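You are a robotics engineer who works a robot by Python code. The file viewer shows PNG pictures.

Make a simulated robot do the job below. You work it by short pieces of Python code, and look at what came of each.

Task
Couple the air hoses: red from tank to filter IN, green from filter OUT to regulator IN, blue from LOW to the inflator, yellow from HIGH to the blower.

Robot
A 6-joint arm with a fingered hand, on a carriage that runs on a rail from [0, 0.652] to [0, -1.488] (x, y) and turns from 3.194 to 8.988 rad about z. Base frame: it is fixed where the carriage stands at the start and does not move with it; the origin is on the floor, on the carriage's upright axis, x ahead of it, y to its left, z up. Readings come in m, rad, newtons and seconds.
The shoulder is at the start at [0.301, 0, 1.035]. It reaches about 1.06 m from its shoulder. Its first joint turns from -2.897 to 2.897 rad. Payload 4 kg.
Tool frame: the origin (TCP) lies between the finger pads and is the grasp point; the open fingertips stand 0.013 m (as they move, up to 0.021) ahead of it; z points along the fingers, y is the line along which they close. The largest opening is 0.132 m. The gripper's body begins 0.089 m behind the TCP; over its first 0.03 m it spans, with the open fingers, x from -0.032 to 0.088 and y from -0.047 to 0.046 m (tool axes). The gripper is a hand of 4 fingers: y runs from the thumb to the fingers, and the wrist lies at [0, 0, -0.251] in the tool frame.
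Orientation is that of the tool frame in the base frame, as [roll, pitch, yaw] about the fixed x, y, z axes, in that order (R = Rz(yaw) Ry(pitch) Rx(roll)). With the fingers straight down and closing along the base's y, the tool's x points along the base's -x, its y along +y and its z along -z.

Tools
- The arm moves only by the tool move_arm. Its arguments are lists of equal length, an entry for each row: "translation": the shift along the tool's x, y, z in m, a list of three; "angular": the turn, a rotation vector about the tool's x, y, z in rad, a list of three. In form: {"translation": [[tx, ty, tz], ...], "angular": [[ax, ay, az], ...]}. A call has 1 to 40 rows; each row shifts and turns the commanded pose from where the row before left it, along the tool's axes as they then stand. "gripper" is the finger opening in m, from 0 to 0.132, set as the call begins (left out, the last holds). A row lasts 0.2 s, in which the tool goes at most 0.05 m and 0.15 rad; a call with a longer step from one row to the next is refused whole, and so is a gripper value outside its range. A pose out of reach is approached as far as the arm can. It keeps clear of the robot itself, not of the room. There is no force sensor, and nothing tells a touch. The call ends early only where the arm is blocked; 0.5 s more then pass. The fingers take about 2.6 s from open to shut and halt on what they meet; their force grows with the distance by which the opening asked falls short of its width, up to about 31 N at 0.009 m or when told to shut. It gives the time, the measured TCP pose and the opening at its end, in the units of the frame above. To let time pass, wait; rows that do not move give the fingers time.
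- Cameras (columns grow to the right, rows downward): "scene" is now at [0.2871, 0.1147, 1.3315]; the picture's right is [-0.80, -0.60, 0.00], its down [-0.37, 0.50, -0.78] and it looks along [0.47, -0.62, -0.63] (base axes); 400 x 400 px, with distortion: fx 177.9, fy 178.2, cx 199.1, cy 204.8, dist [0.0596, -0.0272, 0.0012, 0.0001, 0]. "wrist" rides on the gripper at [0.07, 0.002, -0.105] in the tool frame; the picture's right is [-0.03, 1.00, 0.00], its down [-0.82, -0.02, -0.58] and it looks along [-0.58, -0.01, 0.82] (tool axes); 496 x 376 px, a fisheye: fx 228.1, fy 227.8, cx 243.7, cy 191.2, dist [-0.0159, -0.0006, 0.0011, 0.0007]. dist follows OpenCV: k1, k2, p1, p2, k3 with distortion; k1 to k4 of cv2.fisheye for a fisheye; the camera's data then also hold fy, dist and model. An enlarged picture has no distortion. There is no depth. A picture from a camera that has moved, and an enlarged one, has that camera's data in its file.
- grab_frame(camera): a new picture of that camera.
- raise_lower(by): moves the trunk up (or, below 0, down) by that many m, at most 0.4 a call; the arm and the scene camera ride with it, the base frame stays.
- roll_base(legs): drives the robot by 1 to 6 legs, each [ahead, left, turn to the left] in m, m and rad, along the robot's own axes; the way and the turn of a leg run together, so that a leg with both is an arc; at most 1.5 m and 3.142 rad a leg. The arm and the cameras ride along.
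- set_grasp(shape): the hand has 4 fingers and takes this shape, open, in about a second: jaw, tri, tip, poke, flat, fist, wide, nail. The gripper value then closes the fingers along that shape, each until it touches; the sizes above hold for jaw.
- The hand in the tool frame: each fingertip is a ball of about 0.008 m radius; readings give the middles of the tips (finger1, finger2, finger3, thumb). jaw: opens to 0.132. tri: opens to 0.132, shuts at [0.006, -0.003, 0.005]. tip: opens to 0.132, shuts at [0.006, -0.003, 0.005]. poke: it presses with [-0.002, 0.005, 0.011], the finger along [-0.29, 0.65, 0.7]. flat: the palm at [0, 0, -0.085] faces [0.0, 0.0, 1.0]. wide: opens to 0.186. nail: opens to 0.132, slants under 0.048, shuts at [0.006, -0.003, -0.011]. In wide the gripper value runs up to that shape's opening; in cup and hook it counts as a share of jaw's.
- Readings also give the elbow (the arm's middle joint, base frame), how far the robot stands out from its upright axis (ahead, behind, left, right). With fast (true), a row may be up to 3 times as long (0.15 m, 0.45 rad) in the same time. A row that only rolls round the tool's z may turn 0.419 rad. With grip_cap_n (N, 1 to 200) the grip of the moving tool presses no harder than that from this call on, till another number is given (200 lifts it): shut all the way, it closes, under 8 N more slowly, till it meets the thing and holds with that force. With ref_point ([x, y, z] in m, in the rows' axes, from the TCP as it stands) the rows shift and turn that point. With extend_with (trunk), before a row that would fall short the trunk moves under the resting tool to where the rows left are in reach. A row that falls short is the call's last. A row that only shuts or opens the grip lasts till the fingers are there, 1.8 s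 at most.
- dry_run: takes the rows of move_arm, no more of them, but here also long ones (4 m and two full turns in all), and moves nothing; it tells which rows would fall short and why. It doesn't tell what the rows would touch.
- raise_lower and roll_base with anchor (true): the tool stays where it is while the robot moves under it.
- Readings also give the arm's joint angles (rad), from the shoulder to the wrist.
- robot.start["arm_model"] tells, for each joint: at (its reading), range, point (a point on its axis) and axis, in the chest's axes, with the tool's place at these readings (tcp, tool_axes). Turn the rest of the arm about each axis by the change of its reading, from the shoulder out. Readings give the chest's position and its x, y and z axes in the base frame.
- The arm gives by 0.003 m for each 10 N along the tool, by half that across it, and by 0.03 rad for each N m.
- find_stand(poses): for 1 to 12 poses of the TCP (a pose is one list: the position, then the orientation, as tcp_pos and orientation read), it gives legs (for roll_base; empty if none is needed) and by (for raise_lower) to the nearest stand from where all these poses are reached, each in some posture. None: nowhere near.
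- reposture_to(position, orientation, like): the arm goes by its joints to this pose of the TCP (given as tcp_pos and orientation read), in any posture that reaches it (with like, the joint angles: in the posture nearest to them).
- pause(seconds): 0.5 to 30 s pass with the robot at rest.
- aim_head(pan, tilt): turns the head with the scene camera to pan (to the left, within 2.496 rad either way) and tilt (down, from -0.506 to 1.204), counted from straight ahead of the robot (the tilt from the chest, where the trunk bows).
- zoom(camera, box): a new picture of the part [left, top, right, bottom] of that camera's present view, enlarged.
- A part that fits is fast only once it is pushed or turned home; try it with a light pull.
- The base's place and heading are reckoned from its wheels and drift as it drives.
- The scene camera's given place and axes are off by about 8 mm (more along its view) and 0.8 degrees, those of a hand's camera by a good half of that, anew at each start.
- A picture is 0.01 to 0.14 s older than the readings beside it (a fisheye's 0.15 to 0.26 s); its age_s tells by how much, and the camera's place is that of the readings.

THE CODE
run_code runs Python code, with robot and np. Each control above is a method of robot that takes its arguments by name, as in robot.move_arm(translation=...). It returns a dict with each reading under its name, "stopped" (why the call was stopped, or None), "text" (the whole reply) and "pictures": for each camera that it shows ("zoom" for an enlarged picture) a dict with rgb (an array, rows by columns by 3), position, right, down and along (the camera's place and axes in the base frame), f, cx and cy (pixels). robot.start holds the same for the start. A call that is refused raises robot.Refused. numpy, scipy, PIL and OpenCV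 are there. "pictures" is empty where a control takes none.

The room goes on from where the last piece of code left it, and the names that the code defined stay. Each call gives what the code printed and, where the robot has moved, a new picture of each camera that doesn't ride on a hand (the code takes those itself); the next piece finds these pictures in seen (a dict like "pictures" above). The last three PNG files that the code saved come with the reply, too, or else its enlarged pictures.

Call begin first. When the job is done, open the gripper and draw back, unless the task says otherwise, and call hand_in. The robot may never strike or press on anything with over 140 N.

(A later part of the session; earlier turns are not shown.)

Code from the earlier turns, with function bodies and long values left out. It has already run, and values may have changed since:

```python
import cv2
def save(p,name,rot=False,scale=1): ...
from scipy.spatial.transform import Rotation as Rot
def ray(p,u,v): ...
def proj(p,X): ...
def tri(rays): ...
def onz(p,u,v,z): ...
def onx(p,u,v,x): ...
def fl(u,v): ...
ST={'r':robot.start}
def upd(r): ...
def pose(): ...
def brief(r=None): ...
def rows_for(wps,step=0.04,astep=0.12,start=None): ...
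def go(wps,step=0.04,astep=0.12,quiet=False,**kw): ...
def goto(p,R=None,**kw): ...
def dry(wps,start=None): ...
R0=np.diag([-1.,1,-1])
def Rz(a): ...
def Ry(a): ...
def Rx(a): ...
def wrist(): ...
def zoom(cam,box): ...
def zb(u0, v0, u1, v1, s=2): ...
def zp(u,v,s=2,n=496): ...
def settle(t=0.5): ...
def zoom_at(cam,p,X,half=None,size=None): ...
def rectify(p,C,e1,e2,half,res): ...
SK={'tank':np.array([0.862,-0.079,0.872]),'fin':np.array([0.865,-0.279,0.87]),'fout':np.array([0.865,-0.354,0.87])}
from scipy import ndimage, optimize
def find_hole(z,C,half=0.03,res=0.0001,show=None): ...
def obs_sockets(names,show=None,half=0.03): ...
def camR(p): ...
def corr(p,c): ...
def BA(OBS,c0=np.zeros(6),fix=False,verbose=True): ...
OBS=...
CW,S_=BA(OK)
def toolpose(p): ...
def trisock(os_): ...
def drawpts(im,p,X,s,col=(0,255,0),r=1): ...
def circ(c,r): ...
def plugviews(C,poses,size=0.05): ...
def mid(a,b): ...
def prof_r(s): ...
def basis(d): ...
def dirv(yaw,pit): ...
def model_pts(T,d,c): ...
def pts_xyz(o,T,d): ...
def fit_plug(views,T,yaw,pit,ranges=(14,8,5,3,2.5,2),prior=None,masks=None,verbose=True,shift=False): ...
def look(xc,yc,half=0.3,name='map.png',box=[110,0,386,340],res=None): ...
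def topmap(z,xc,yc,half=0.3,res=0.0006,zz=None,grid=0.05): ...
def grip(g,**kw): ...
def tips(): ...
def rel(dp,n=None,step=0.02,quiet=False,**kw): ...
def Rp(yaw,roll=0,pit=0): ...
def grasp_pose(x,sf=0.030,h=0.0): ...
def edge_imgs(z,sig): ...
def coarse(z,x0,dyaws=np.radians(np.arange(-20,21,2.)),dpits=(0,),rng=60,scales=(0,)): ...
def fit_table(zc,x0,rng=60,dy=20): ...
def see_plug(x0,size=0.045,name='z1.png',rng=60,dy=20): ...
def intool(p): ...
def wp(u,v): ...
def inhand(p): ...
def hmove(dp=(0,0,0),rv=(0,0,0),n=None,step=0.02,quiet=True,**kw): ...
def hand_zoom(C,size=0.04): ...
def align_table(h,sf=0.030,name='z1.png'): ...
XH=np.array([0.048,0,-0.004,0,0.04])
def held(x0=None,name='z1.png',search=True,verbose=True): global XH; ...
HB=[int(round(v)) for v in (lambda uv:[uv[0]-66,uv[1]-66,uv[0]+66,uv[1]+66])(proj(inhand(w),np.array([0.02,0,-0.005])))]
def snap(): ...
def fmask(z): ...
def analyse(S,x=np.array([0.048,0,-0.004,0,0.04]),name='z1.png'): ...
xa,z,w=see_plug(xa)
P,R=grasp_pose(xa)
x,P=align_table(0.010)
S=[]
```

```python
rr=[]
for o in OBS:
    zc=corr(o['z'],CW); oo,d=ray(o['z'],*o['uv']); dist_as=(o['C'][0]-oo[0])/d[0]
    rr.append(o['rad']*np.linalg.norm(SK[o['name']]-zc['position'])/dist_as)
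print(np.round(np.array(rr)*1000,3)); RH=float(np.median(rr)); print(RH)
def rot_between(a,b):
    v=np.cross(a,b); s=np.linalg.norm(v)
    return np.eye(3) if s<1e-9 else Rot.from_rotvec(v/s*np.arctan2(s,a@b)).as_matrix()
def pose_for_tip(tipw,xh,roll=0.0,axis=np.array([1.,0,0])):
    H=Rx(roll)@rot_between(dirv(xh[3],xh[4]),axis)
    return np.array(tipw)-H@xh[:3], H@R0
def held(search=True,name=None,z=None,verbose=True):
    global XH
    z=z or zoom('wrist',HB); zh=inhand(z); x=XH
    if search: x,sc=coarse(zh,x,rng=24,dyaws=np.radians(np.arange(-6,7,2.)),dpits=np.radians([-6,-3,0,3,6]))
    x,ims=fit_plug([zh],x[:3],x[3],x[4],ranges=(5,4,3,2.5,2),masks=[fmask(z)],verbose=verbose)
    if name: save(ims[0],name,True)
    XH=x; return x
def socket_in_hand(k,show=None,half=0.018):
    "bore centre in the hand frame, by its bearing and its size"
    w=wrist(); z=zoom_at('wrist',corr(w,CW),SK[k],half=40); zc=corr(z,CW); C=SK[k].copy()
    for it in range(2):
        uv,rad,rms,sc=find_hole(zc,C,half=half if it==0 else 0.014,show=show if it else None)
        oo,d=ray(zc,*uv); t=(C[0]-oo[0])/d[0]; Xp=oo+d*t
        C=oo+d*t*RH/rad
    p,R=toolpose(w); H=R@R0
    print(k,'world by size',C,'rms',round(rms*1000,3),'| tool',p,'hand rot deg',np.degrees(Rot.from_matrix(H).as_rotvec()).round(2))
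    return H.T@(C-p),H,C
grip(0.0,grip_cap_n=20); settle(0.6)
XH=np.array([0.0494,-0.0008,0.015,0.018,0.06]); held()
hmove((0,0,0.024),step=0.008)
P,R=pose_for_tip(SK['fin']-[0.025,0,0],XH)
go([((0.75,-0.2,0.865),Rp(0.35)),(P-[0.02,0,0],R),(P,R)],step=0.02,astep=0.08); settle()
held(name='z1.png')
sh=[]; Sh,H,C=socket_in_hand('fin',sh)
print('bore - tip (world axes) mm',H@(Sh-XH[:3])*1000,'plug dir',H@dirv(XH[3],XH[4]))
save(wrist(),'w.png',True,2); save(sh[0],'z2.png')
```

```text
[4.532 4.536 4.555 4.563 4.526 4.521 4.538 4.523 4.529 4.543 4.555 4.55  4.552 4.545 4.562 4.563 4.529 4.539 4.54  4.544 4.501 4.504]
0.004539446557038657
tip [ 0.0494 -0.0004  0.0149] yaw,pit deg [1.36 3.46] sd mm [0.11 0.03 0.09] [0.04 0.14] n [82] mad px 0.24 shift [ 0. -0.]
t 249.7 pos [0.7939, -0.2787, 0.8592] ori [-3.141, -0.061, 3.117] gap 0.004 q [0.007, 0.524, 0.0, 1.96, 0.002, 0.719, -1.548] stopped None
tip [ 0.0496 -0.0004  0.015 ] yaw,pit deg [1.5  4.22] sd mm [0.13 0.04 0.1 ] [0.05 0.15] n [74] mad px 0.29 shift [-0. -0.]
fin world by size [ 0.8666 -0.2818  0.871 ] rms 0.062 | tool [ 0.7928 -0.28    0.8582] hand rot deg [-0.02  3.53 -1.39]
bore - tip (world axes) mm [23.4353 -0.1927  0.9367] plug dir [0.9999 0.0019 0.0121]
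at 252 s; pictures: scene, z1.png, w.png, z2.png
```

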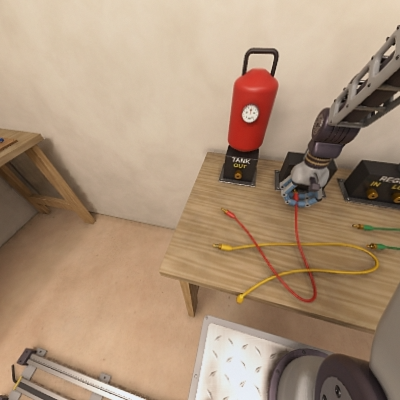

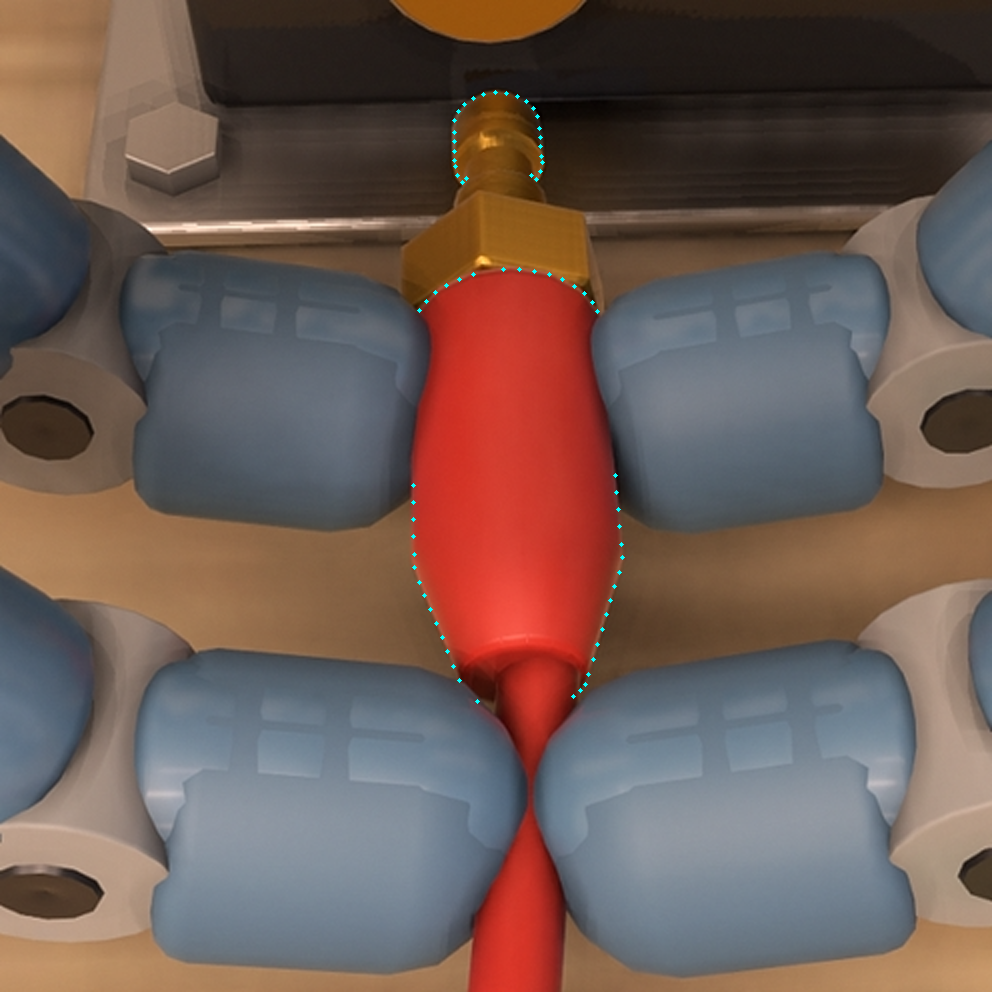

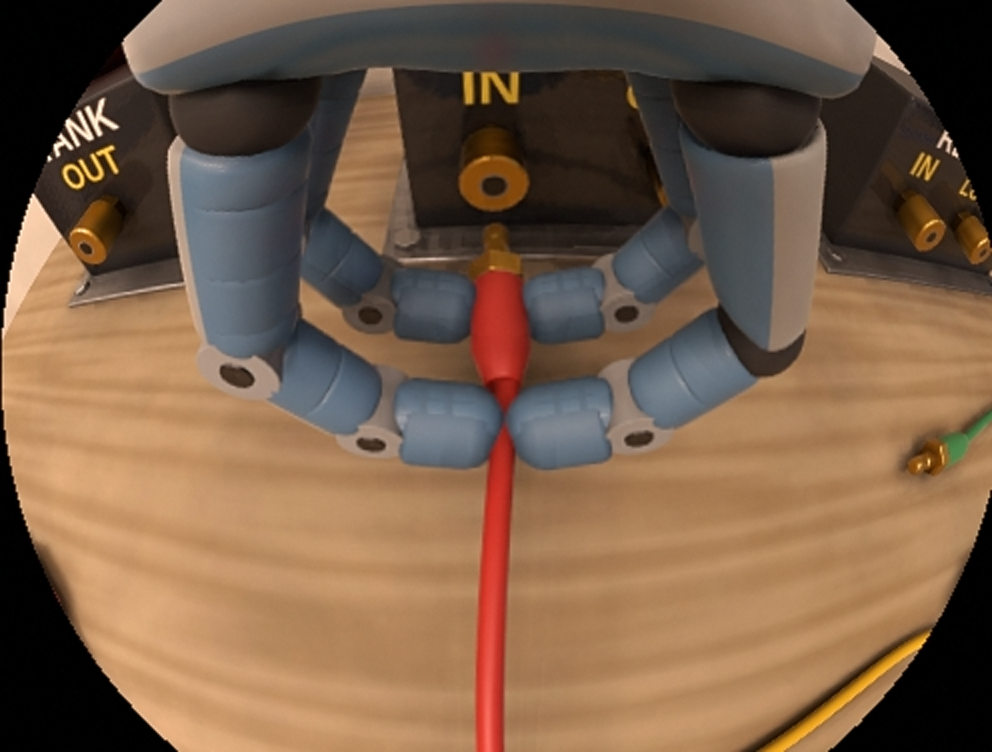

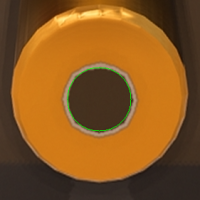

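```python
zs=zoom('scene',[190,190,390,330]); save(zs,'z1.png',False,2)
save(topmap(zs,0.62,-0.26,0.3,0.3/480),'map.png')
```

```text
at 256 s; pictures: z1.png, map.png
```

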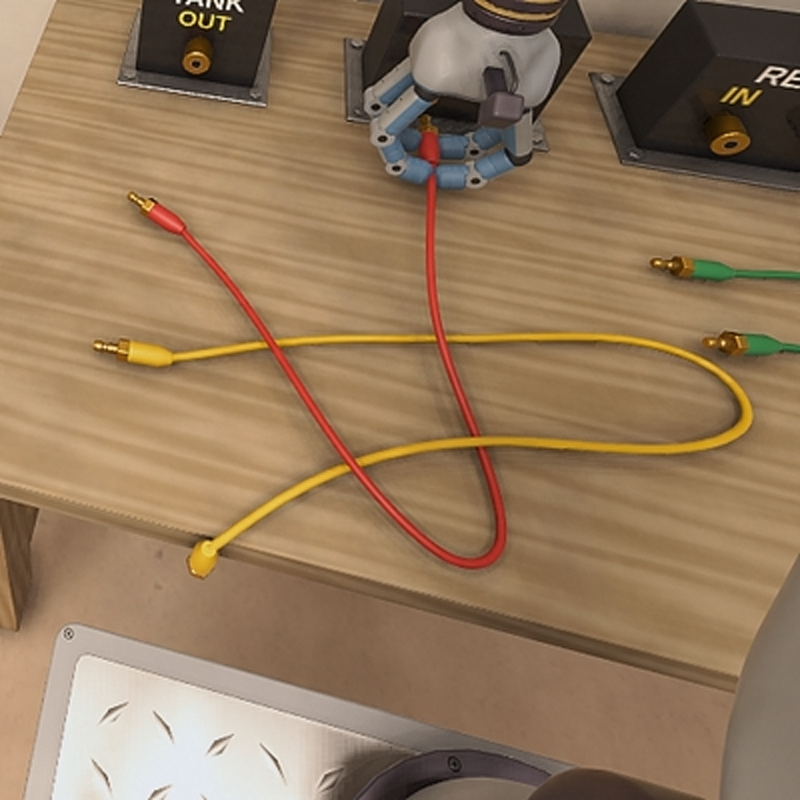

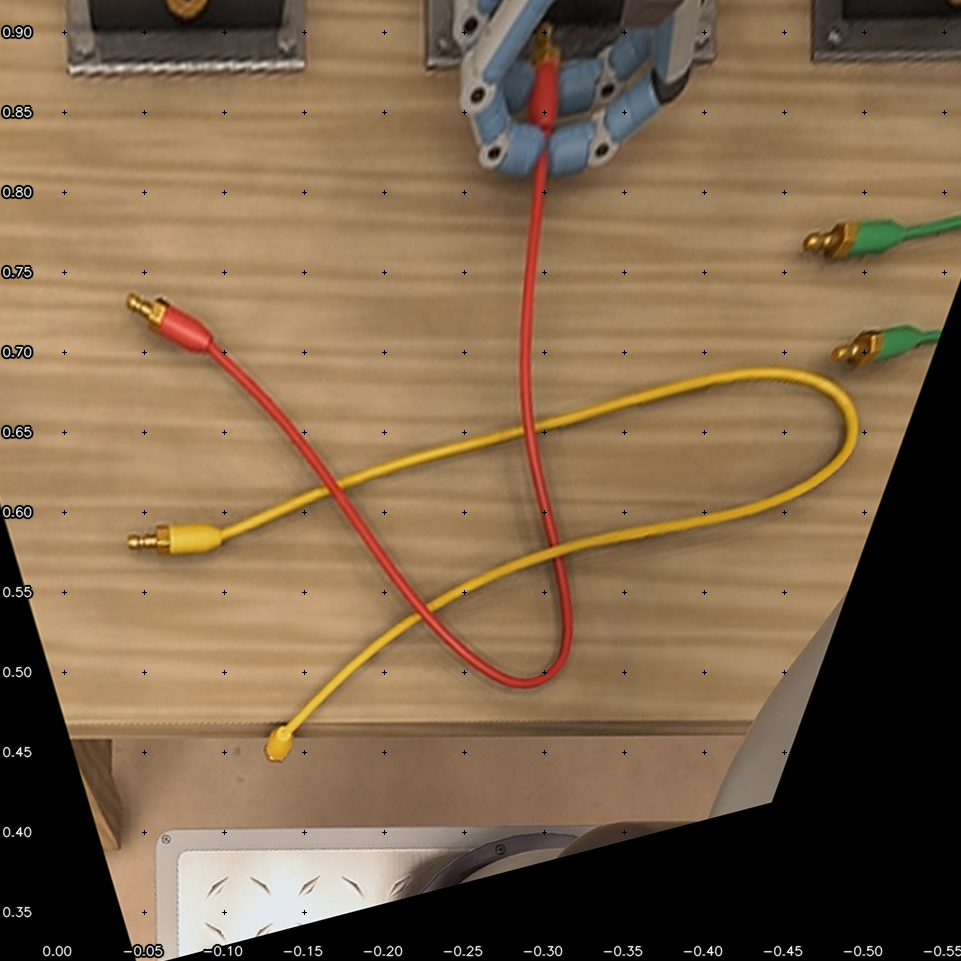

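```python
IB=[int(round(v)) for v in (lambda uv:[uv[0]-50,uv[1]-50,uv[0]+50,uv[1]+50])(proj(inhand(w),np.array([0.04,0,0.014])))]
def isnap():
    z=zoom('wrist',IB); z['t']=ST['r']['clock']; z['tips']=np.array(ST['r']['fingertips']); z['tcp']=pose(); return z
def strip(S,name,n=4,sz=372):
    out=[cv2.resize(np.ascontiguousarray(z['rgb'][::-1,::-1]),(sz,sz),interpolation=cv2.INTER_AREA) for z in S]
    n=min(n,len(out))
    while len(out)%n: out.append(out[0]*0)
    save(np.vstack([np.hstack(out[i:i+n]) for i in range(0,len(out),n)]),name)
def wmove(dw,H,step=0.004,**kw): return hmove(H.T@np.array(dw,float),step=step,**kw)
S=[]
wmove((0.019,-0.0002,0.0006),H,step=0.008); settle(); S.append(isnap())
for dx in [0.004,0.004,0.005]:
    wmove((dx,0,0),H,step=0.002); settle(); S.append(isnap()); print(ST['r']['tcp_pos'],ST['r']['orientation'])
strip(S,'z1.png',2,496)
```

```text
[0.8178, -0.2783, 0.8603] [-3.141, -0.06, 3.117]
[0.8211, -0.2792, 0.861] [3.141, -0.06, 3.117]
[0.8246, -0.2775, 0.8597] [-3.141, -0.061, 3.114]
at 265 s; pictures: scene, z1.png
```

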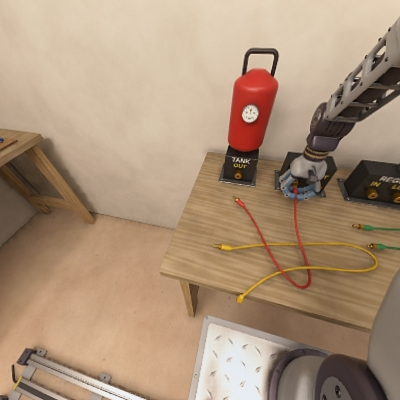

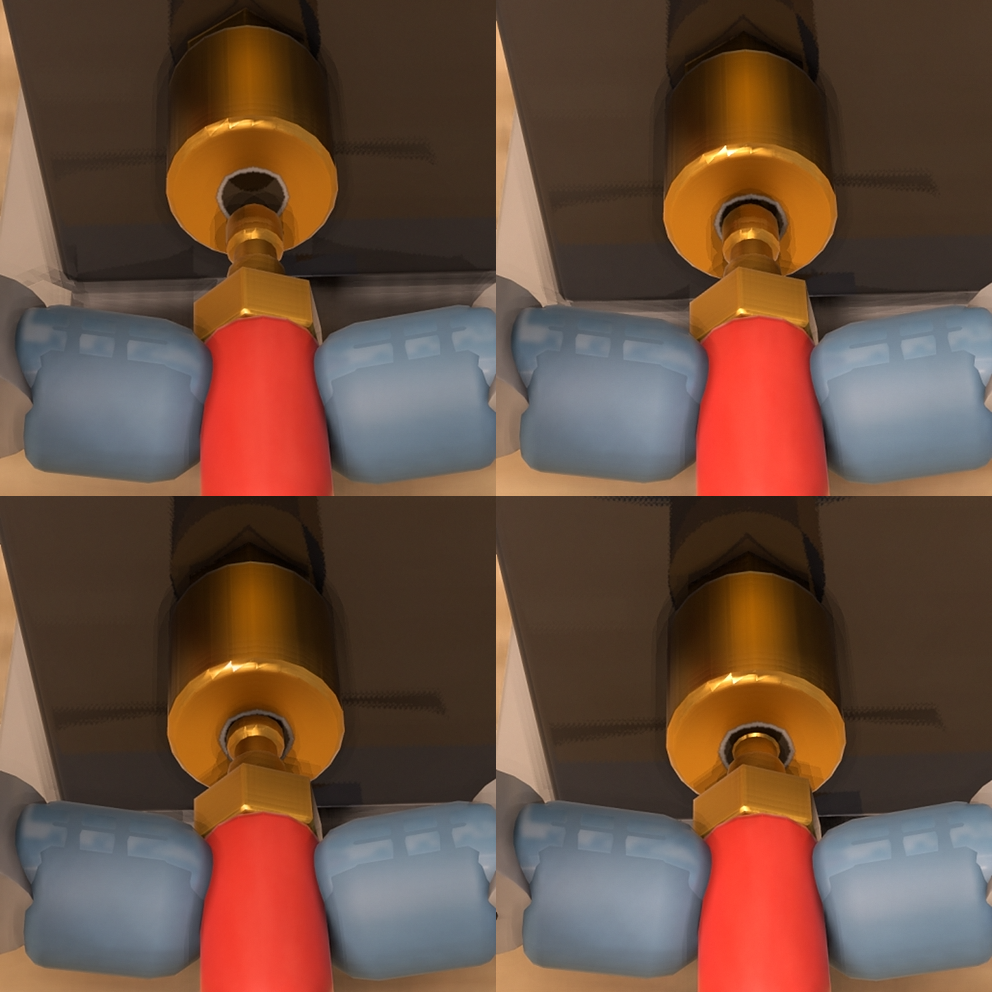

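```python
S=[]
for dx in [0.002]*4:
    wmove((dx,0,0),H,step=0.002); settle(); S.append(isnap()); print(ST['r']['tcp_pos'],ST['r']['orientation'])
strip(S,'z1.png',2,496)
```

```text
[0.8266, -0.2789, 0.8601] [-3.141, -0.059, 3.115]
[0.829, -0.2777, 0.8594] [-3.141, -0.059, 3.115]
[0.83, -0.2783, 0.859] [3.141, -0.059, 3.114]
[0.831, -0.2782, 0.8589] [-3.141, -0.061, 3.115]
at 269 s; pictures: scene, z1.png
```

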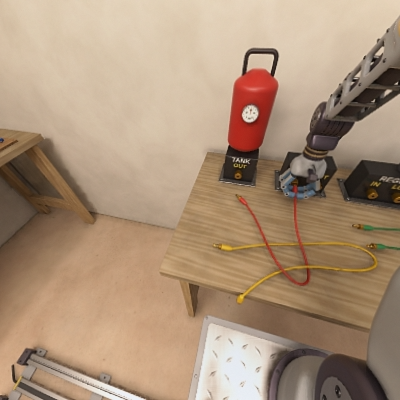

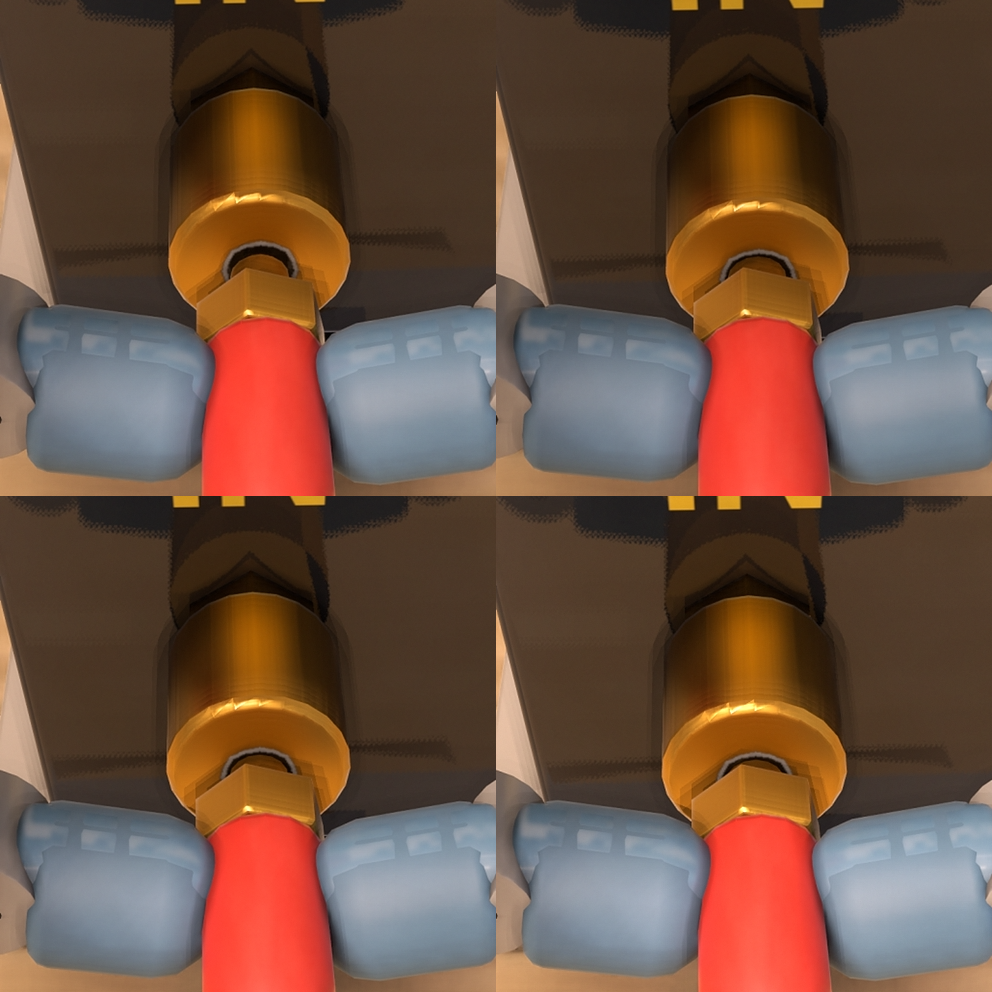

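```python
def rim_fit(zh,C0,ax,R_=0.012,ranges=(12,6,3,2),arcs=((-35,40),(140,215)),draw=None):
    "centre of the socket's face from the rim's side arcs and the barrel's sides (frame of zh)"
    lab=ndimage.gaussian_filter(cv2.cvtColor(zh['rgb'],cv2.COLOR_RGB2LAB).astype(np.float32)*np.array([1,1.6,1.6],np.float32),(0.7,0.7,0))
    v=zh['position']-C0; up=v-ax*(v@ax); up/=np.linalg.norm(up); sd=np.cross(up,ax)
    ph=np.radians(np.concatenate([np.arange(a,b+1,3) for a,b in arcs]))
    U=np.outer(np.cos(ph),sd)-np.outer(np.sin(ph),up); TG=np.cross(ax,U)
    keep=np.sin(ph)>-0.05; U=U[keep]; TG=TG[keep]
    L=U*R_+ax*0.001
    ph2=np.radians(np.arange(50,131,4)); U2=np.outer(np.cos(ph2),sd)+np.outer(np.sin(ph2),up)
    L=np.vstack([L,U2*0.0052]); TG=np.vstack([TG,np.cross(ax,U2)]); n1=len(U)
    C=np.array(C0,float)
    for rg in ranges:
        X=C+L; uv=proj(zh,X); t2=proj(zh,X+TG*1e-4)-uv; t2/=np.linalg.norm(t2,axis=1)[:,None]; nn=np.stack([-t2[:,1],t2[:,0]],1)
        ks=np.arange(-rg-1,rg+1.01,0.25); Sx=uv[:,None,:]+nn[:,None,:]*ks[None,:,None]
        prf=np.stack([ndimage.map_coordinates(lab[...,ch],[Sx[...,1],Sx[...,0]],order=1,mode='nearest') for ch in range(3)],-1)
        dd=ndimage.gaussian_filter1d(prf,1.5,axis=1,order=1)*4
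        g=np.linalg.norm(dd,axis=2)
        sgn=np.sign(((proj(zh,C+L*1.05)-uv)*nn).sum(1))
        g[n1:]=np.maximum(0,dd[n1:,:,2]*sgn[n1:,None])
        gi=g[:,4:-4].argmax(1)+4; tp=uv+nn*ks[gi][:,None]; ok=g[np.arange(len(g)),gi]>4
        f=optimize.least_squares(lambda c:((proj(zh,c+L)-tp)*nn).sum(1)[ok]/0.5,C,loss='cauchy',f_scale=max(1.5,rg/2),x_scale=1e-3); C=f.x
    if draw is not None:
        im=zh['rgb'].copy(); drawpts(im,zh,C+L,1,(0,255,255),1); draw.append({'rgb':im})
    return C
ax=H.T@np.array([1.,0,0]); D=[]
def depth(z,guess):
    d=dirv(XH[3],XH[4]); C=rim_fit(inhand(z),XH[:3]-guess*d,ax,draw=D)
    e=H@(XH[:3]-C); print('tip - bore mm',e*1000); return e
depth(S[-1],0.011)
for dx in [0.004]:
    wmove((dx,0,0),H,step=0.002); settle(); S.append(isnap()); print(ST['r']['tcp_pos'],ST['r']['orientation'])
depth(S[-1],0.013)
strip(D,'z1.png',2,496)
```

```text
tip - bore mm [16.8356  0.1665 -3.4617]
[0.8343, -0.2788, 0.859] [3.14, -0.06, 3.118]
tip - bore mm [21.0735 -0.0197 -4.9207]
at 271 s; pictures: scene, z1.png
```

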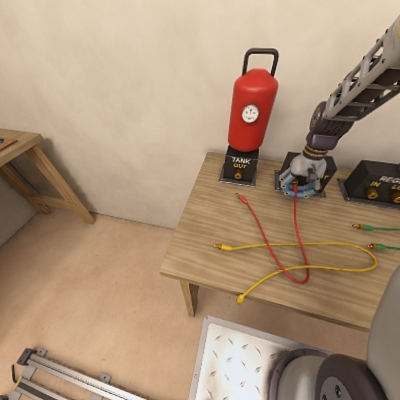

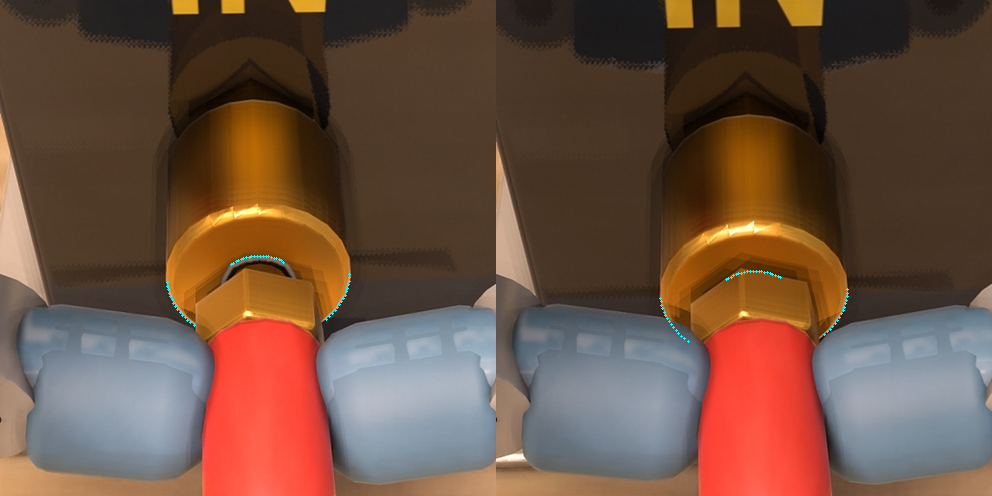

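```python
def depth(z,guess,xh=None):
    xh=XH if xh is None else xh
    zh=inhand(z); d=dirv(xh[3],xh[4]); C=rim_fit(zh,xh[:3]-guess*d,ax,R_=0.0125,draw=D)
    v=C-zh['position']; v/=np.linalg.norm(v)
    X,e=tri([(zh['position'],v),(xh[:3],d)]); dep=(xh[:3]-X)@d
    print('depth mm %.1f'%(dep*1000),' free fit',(H@(xh[:3]-C)*1000).round(1)); return dep
D=[]
dp=depth(S[-1],0.015)
for dx in [0.003,0.002,0.002]:
    wmove((dx,0,0),H,step=0.002); settle(); S.append(isnap()); print(ST['r']['tcp_pos'],ST['r']['orientation'])
    dp=depth(S[-1],min(dp+0.001,0.018))
strip(D,'z1.png',2,496)
```

```text
depth mm 16.0  free fit [17.2  0.1 -1.1]
[0.8354, -0.2779, 0.8595] [3.141, -0.062, 3.114]
depth mm 16.6  free fit [18.7  0.5 -2. ]
[0.8357, -0.278, 0.8596] [3.141, -0.062, 3.117]
depth mm 16.7  free fit [19.1  0.4 -2.3]
[0.8359, -0.278, 0.8595] [-3.141, -0.061, 3.115]
depth mm 16.5  free fit [19.2  0.4 -2.6]
at 274 s; pictures: scene, z1.png
```

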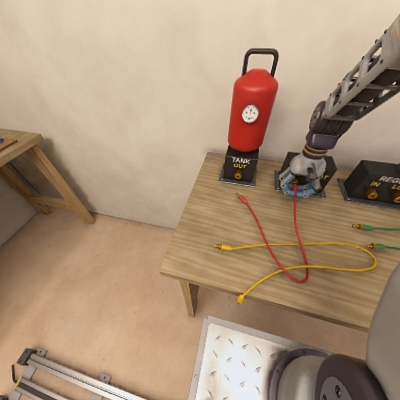

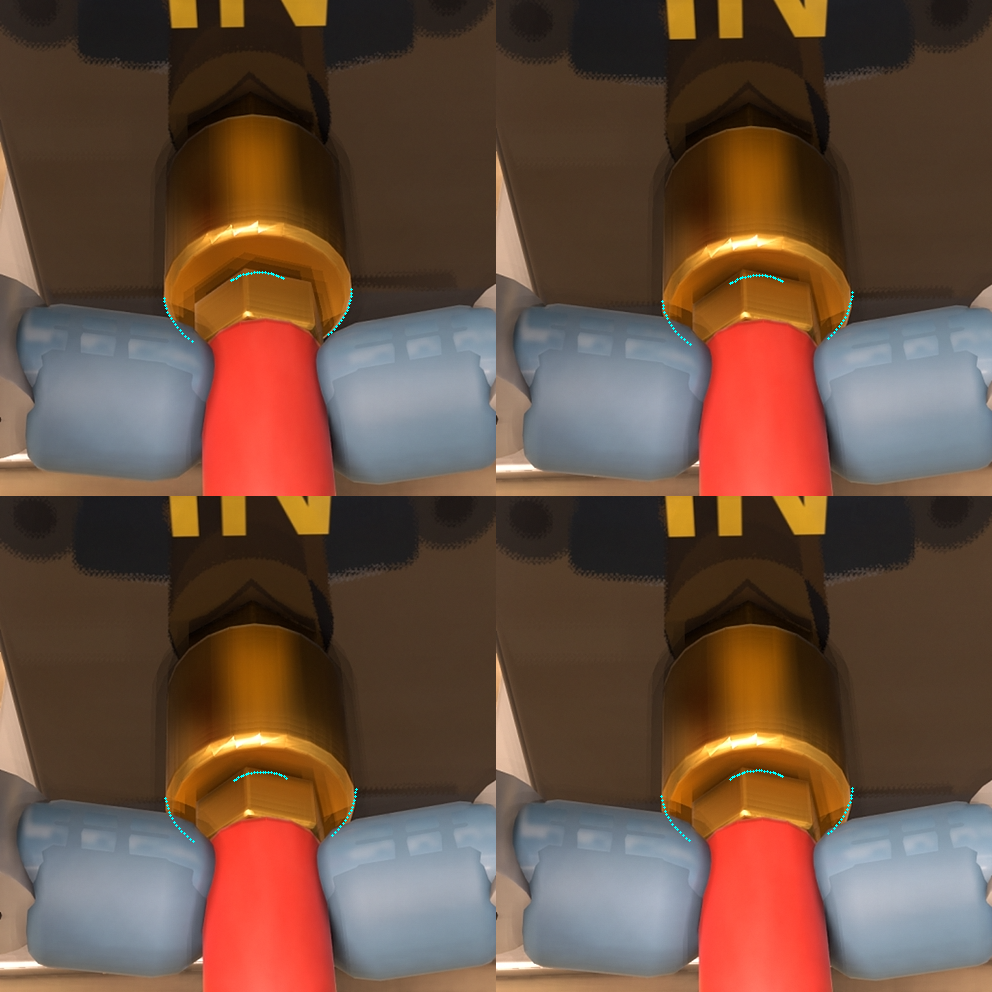

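```python
S2=[]
grip(0.0,grip_cap_n=8); settle(); S2.append(isnap()); print(ST['r']['tcp_pos'])
for dx in [-0.002,-0.002,-0.003]:
    wmove((dx,0,0),H,step=0.002); settle(); S2.append(isnap()); print(ST['r']['tcp_pos'],ST['r']['orientation'])
strip(S2,'z1.png',2,496)
```

```text
[0.837, -0.2784, 0.8592]
[0.8368, -0.2783, 0.8592] [-3.141, -0.063, 3.115]
[0.8366, -0.2786, 0.8592] [-3.139, -0.062, 3.115]
[0.8352, -0.2789, 0.8595] [-3.14, -0.06, 3.117]
at 278 s; pictures: scene, z1.png
```

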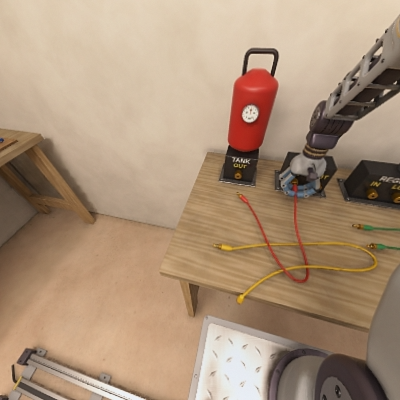

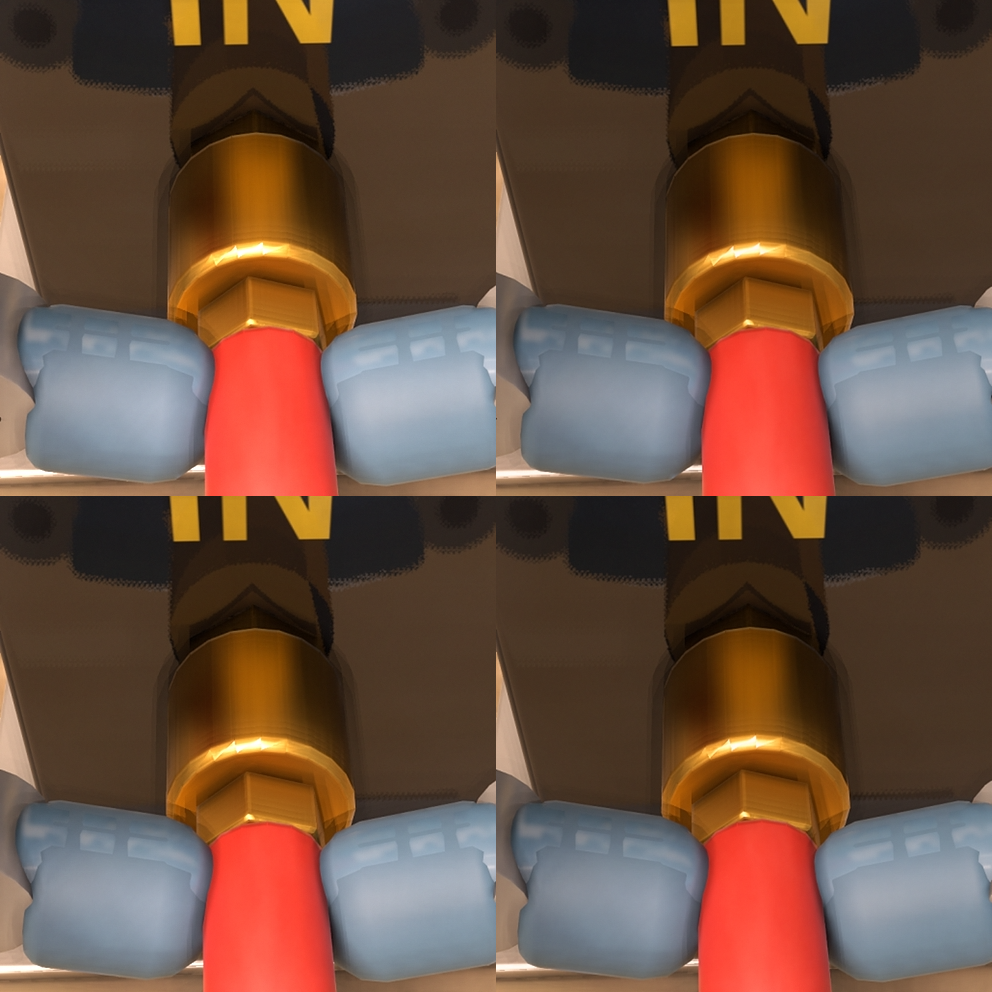

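```python
S2=[]
for dx in [-0.002,-0.002,-0.002,-0.002]:
    wmove((dx,0,0),H,step=0.002); settle(); S2.append(isnap()); print(ST['r']['tcp_pos'],ST['r']['orientation'])
strip(S2,'z1.png',2,496)
```

```text
[0.8349, -0.2787, 0.8596] [-3.141, -0.059, 3.116]
[0.8347, -0.2785, 0.8597] [-3.141, -0.059, 3.116]
[0.8347, -0.2786, 0.86] [-3.14, -0.06, 3.116]
[0.8356, -0.2783, 0.8603] [3.141, -0.057, 3.115]
at 282 s; pictures: scene, z1.png
```

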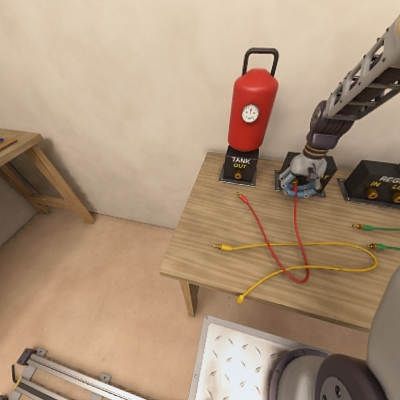

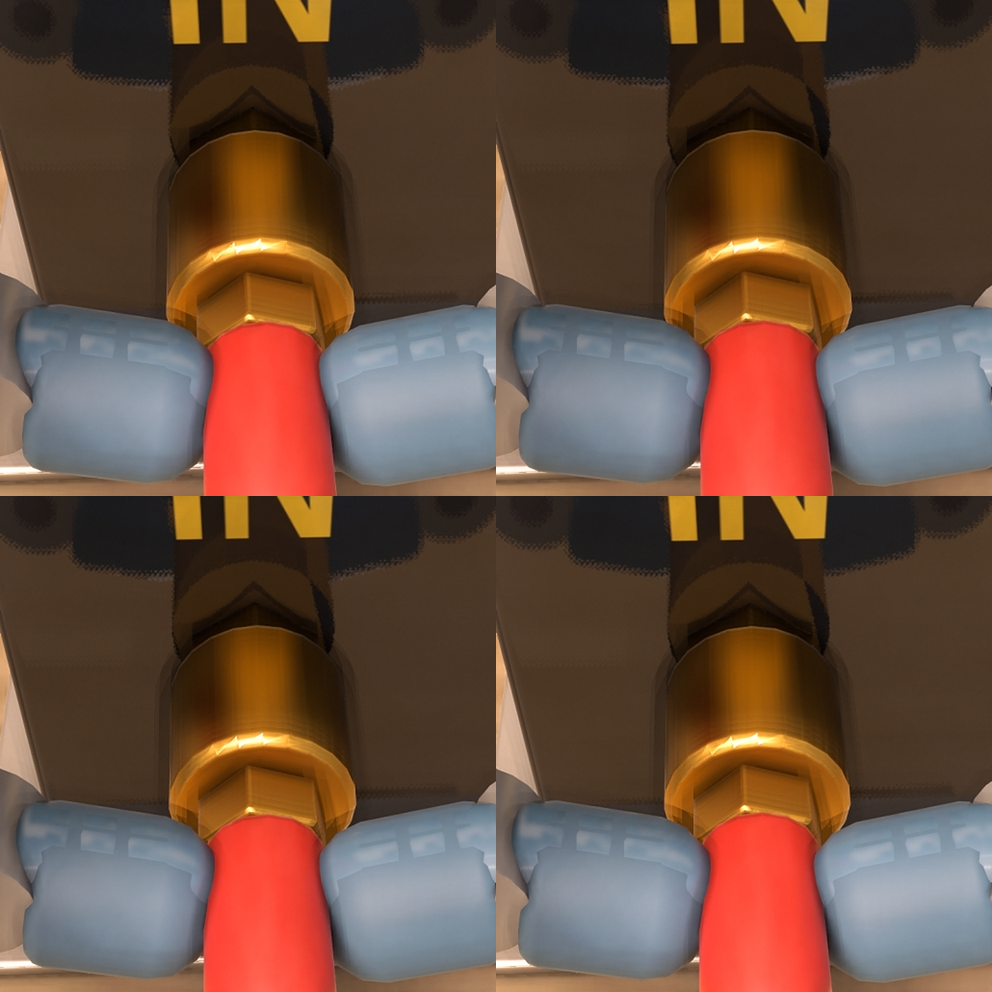

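```python
wmove((0.003,0,0),H,step=0.002)
grip(0.034); settle(); print(ST['r']['tcp_pos'])
za=isnap()
wmove((-0.008,0,0.04),H,step=0.01)
goto((0.76,-0.28,0.93),R0); settle()
w=wrist(); zb_=zoom_at('wrist',corr(w,CW),SK['fin']-[0.015,0,0],half=40)
strip([za,zb_],'z1.png',2,496)
zs=zoom('scene',[190,190,390,330]); save(topmap(zs,0.62,-0.26,0.3,0.3/480),'map.png')
```

```text
[0.8335, -0.2786, 0.859]
t 286.8 pos [0.7606, -0.28, 0.9287] ori [-3.138, 0.0, -3.137] gap 0.034 q [0.007, 0.321, 0.0, 2.058, -0.005, 0.763, -1.574] stopped None
at 287 s; pictures: scene, z1.png, map.png
```

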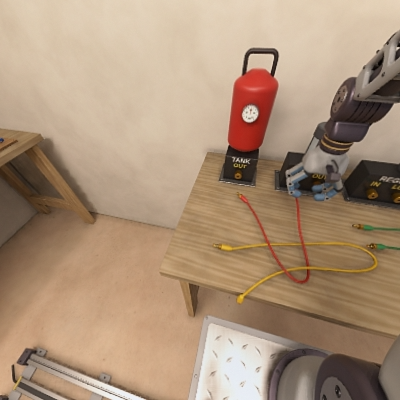

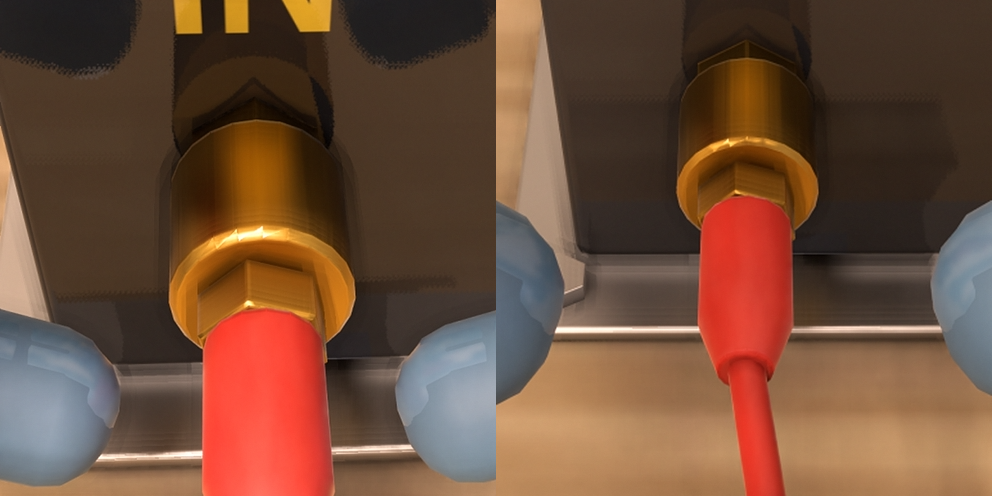

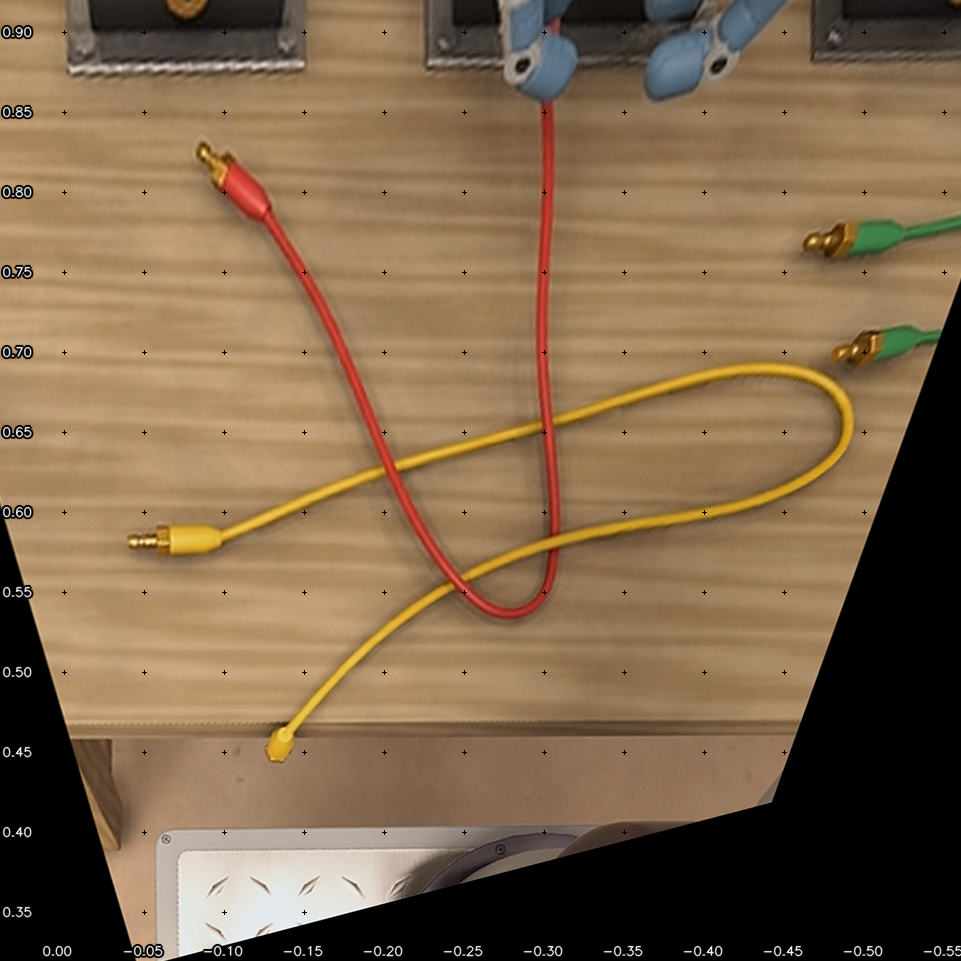

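```python
yw=np.radians(-80)
go([((0.66,-0.36,0.93),Rp(-0.6)),((0.597,-0.39,0.86),Rp(yw))],gripper=0.022)
z=look(0.597,-0.39,0.07,box=[170,110,320,300]); print(ST['r']['joint angles'])
```

```text
t 290.3 pos [0.5967, -0.3907, 0.8601] ori [3.137, -0.004, 1.746] gap 0.0219 q [0.374, 0.213, 0.0, 2.517, 0.012, 0.408, -0.555] stopped None
[0.372, 0.215, 0.0, 2.517, 0.01, 0.41, -0.555]
at 291 s; pictures: scene, map.png
```

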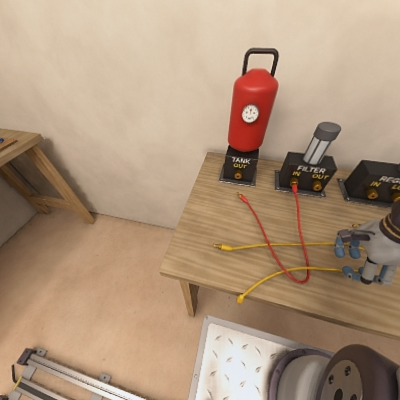

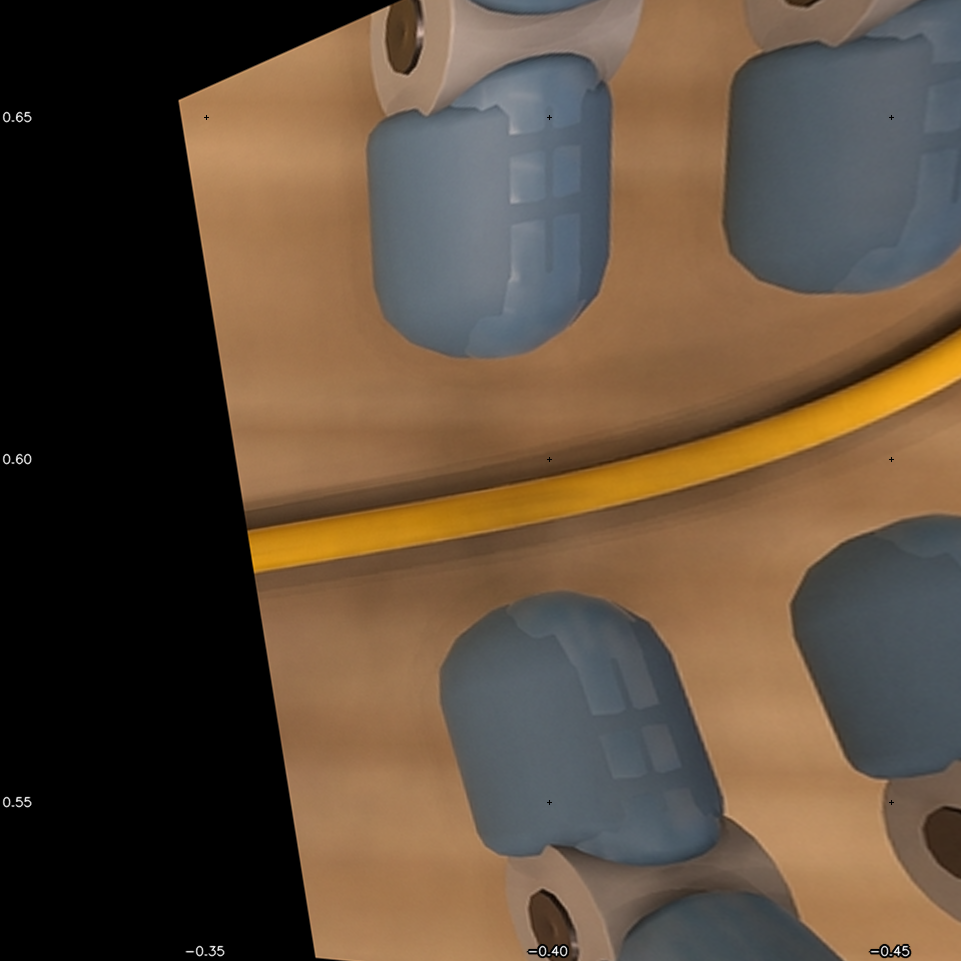

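```python
yw=np.radians(-78)
goto((0.597,-0.41,0.835),Rp(yw)); goto((0.597,-0.41,0.8172),Rp(yw),step=0.008)
grip(0.0,grip_cap_n=8); settle(0.6); tips(); S=[snap()]
hmove((0.02,0,0.004),step=0.01); settle(); tips(); S.append(snap())
rel((0.015,-0.045,0),step=0.01); settle(); tips(); S.append(snap())
strip(S,'z1.png',3,400)
```

```text
t 291.3 pos [0.5963, -0.4114, 0.8354] ori [-3.137, -0.005, 1.776] gap 0.0219 q [0.428, 0.3, 0.0, 2.505, 0.002, 0.344, -0.63] stopped None
t 292.4 pos [0.5994, -0.4086, 0.818] ori [-3.141, 0.007, 1.779] gap 0.0219 q [0.414, 0.351, 0.0, 2.515, -0.019, 0.272, -0.6] stopped None
gap 0.0 [[0.0177, 0.0083, -0.0089], [-0.0176, 0.0099, -0.0086], [-0.0188, -0.0087, -0.0093], [0.0183, -0.0093, -0.0091]]
gap 0.0008 [[0.0175, 0.0078, -0.0114], [-0.0179, 0.0082, -0.0102], [-0.0182, -0.0094, -0.0094], [0.0193, -0.0091, -0.0115]]
t 296.9 pos [0.6163, -0.473, 0.8206] ori [-3.139, 0.005, 1.78] gap 0.0008 q [0.557, 0.398, 0.0, 2.386, -0.012, 0.356, -0.75] stopped None
gap 0.0008 [[0.0175, 0.0078, -0.0114], [-0.0179, 0.0082, -0.0102], [-0.0182, -0.0094, -0.0094], [0.0193, -0.0091, -0.0115]]
at 298 s; pictures: scene, z1.png
```

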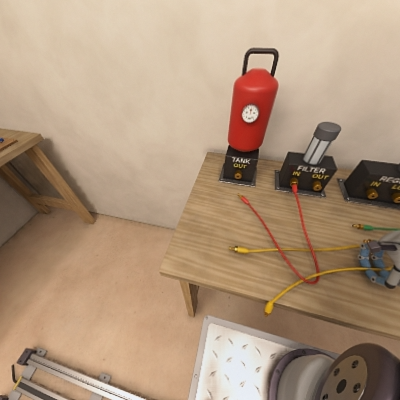

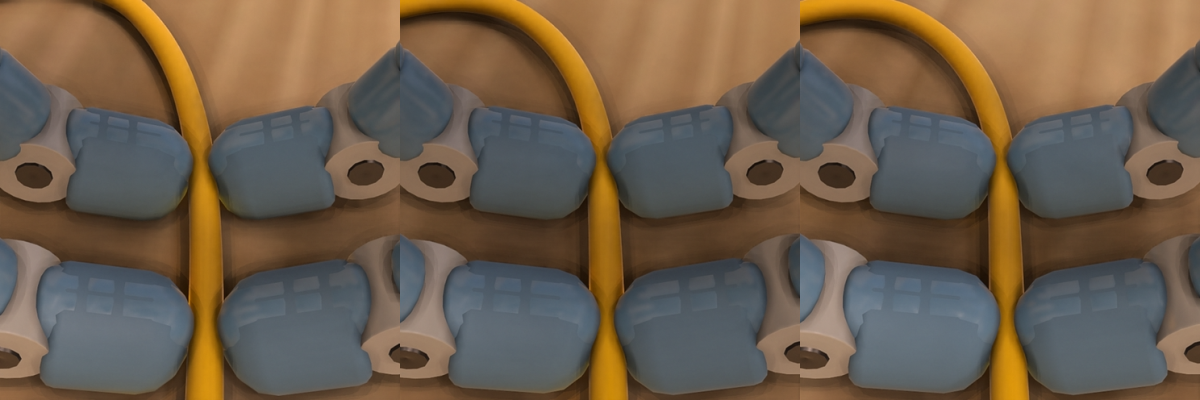

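```python
upd(robot.aim_head(pan=-0.15,tilt=0.9))
zs=zoom('scene',[90,150,350,330]); save(topmap(zs,0.62,-0.36,0.3,0.3/480),'map.png'); save(zs,'z1.png',False,2)
w=wrist(); save(w,'w.png',True,2)
```

```text
at 303 s; pictures: scene, map.png, z1.png, w.png
```

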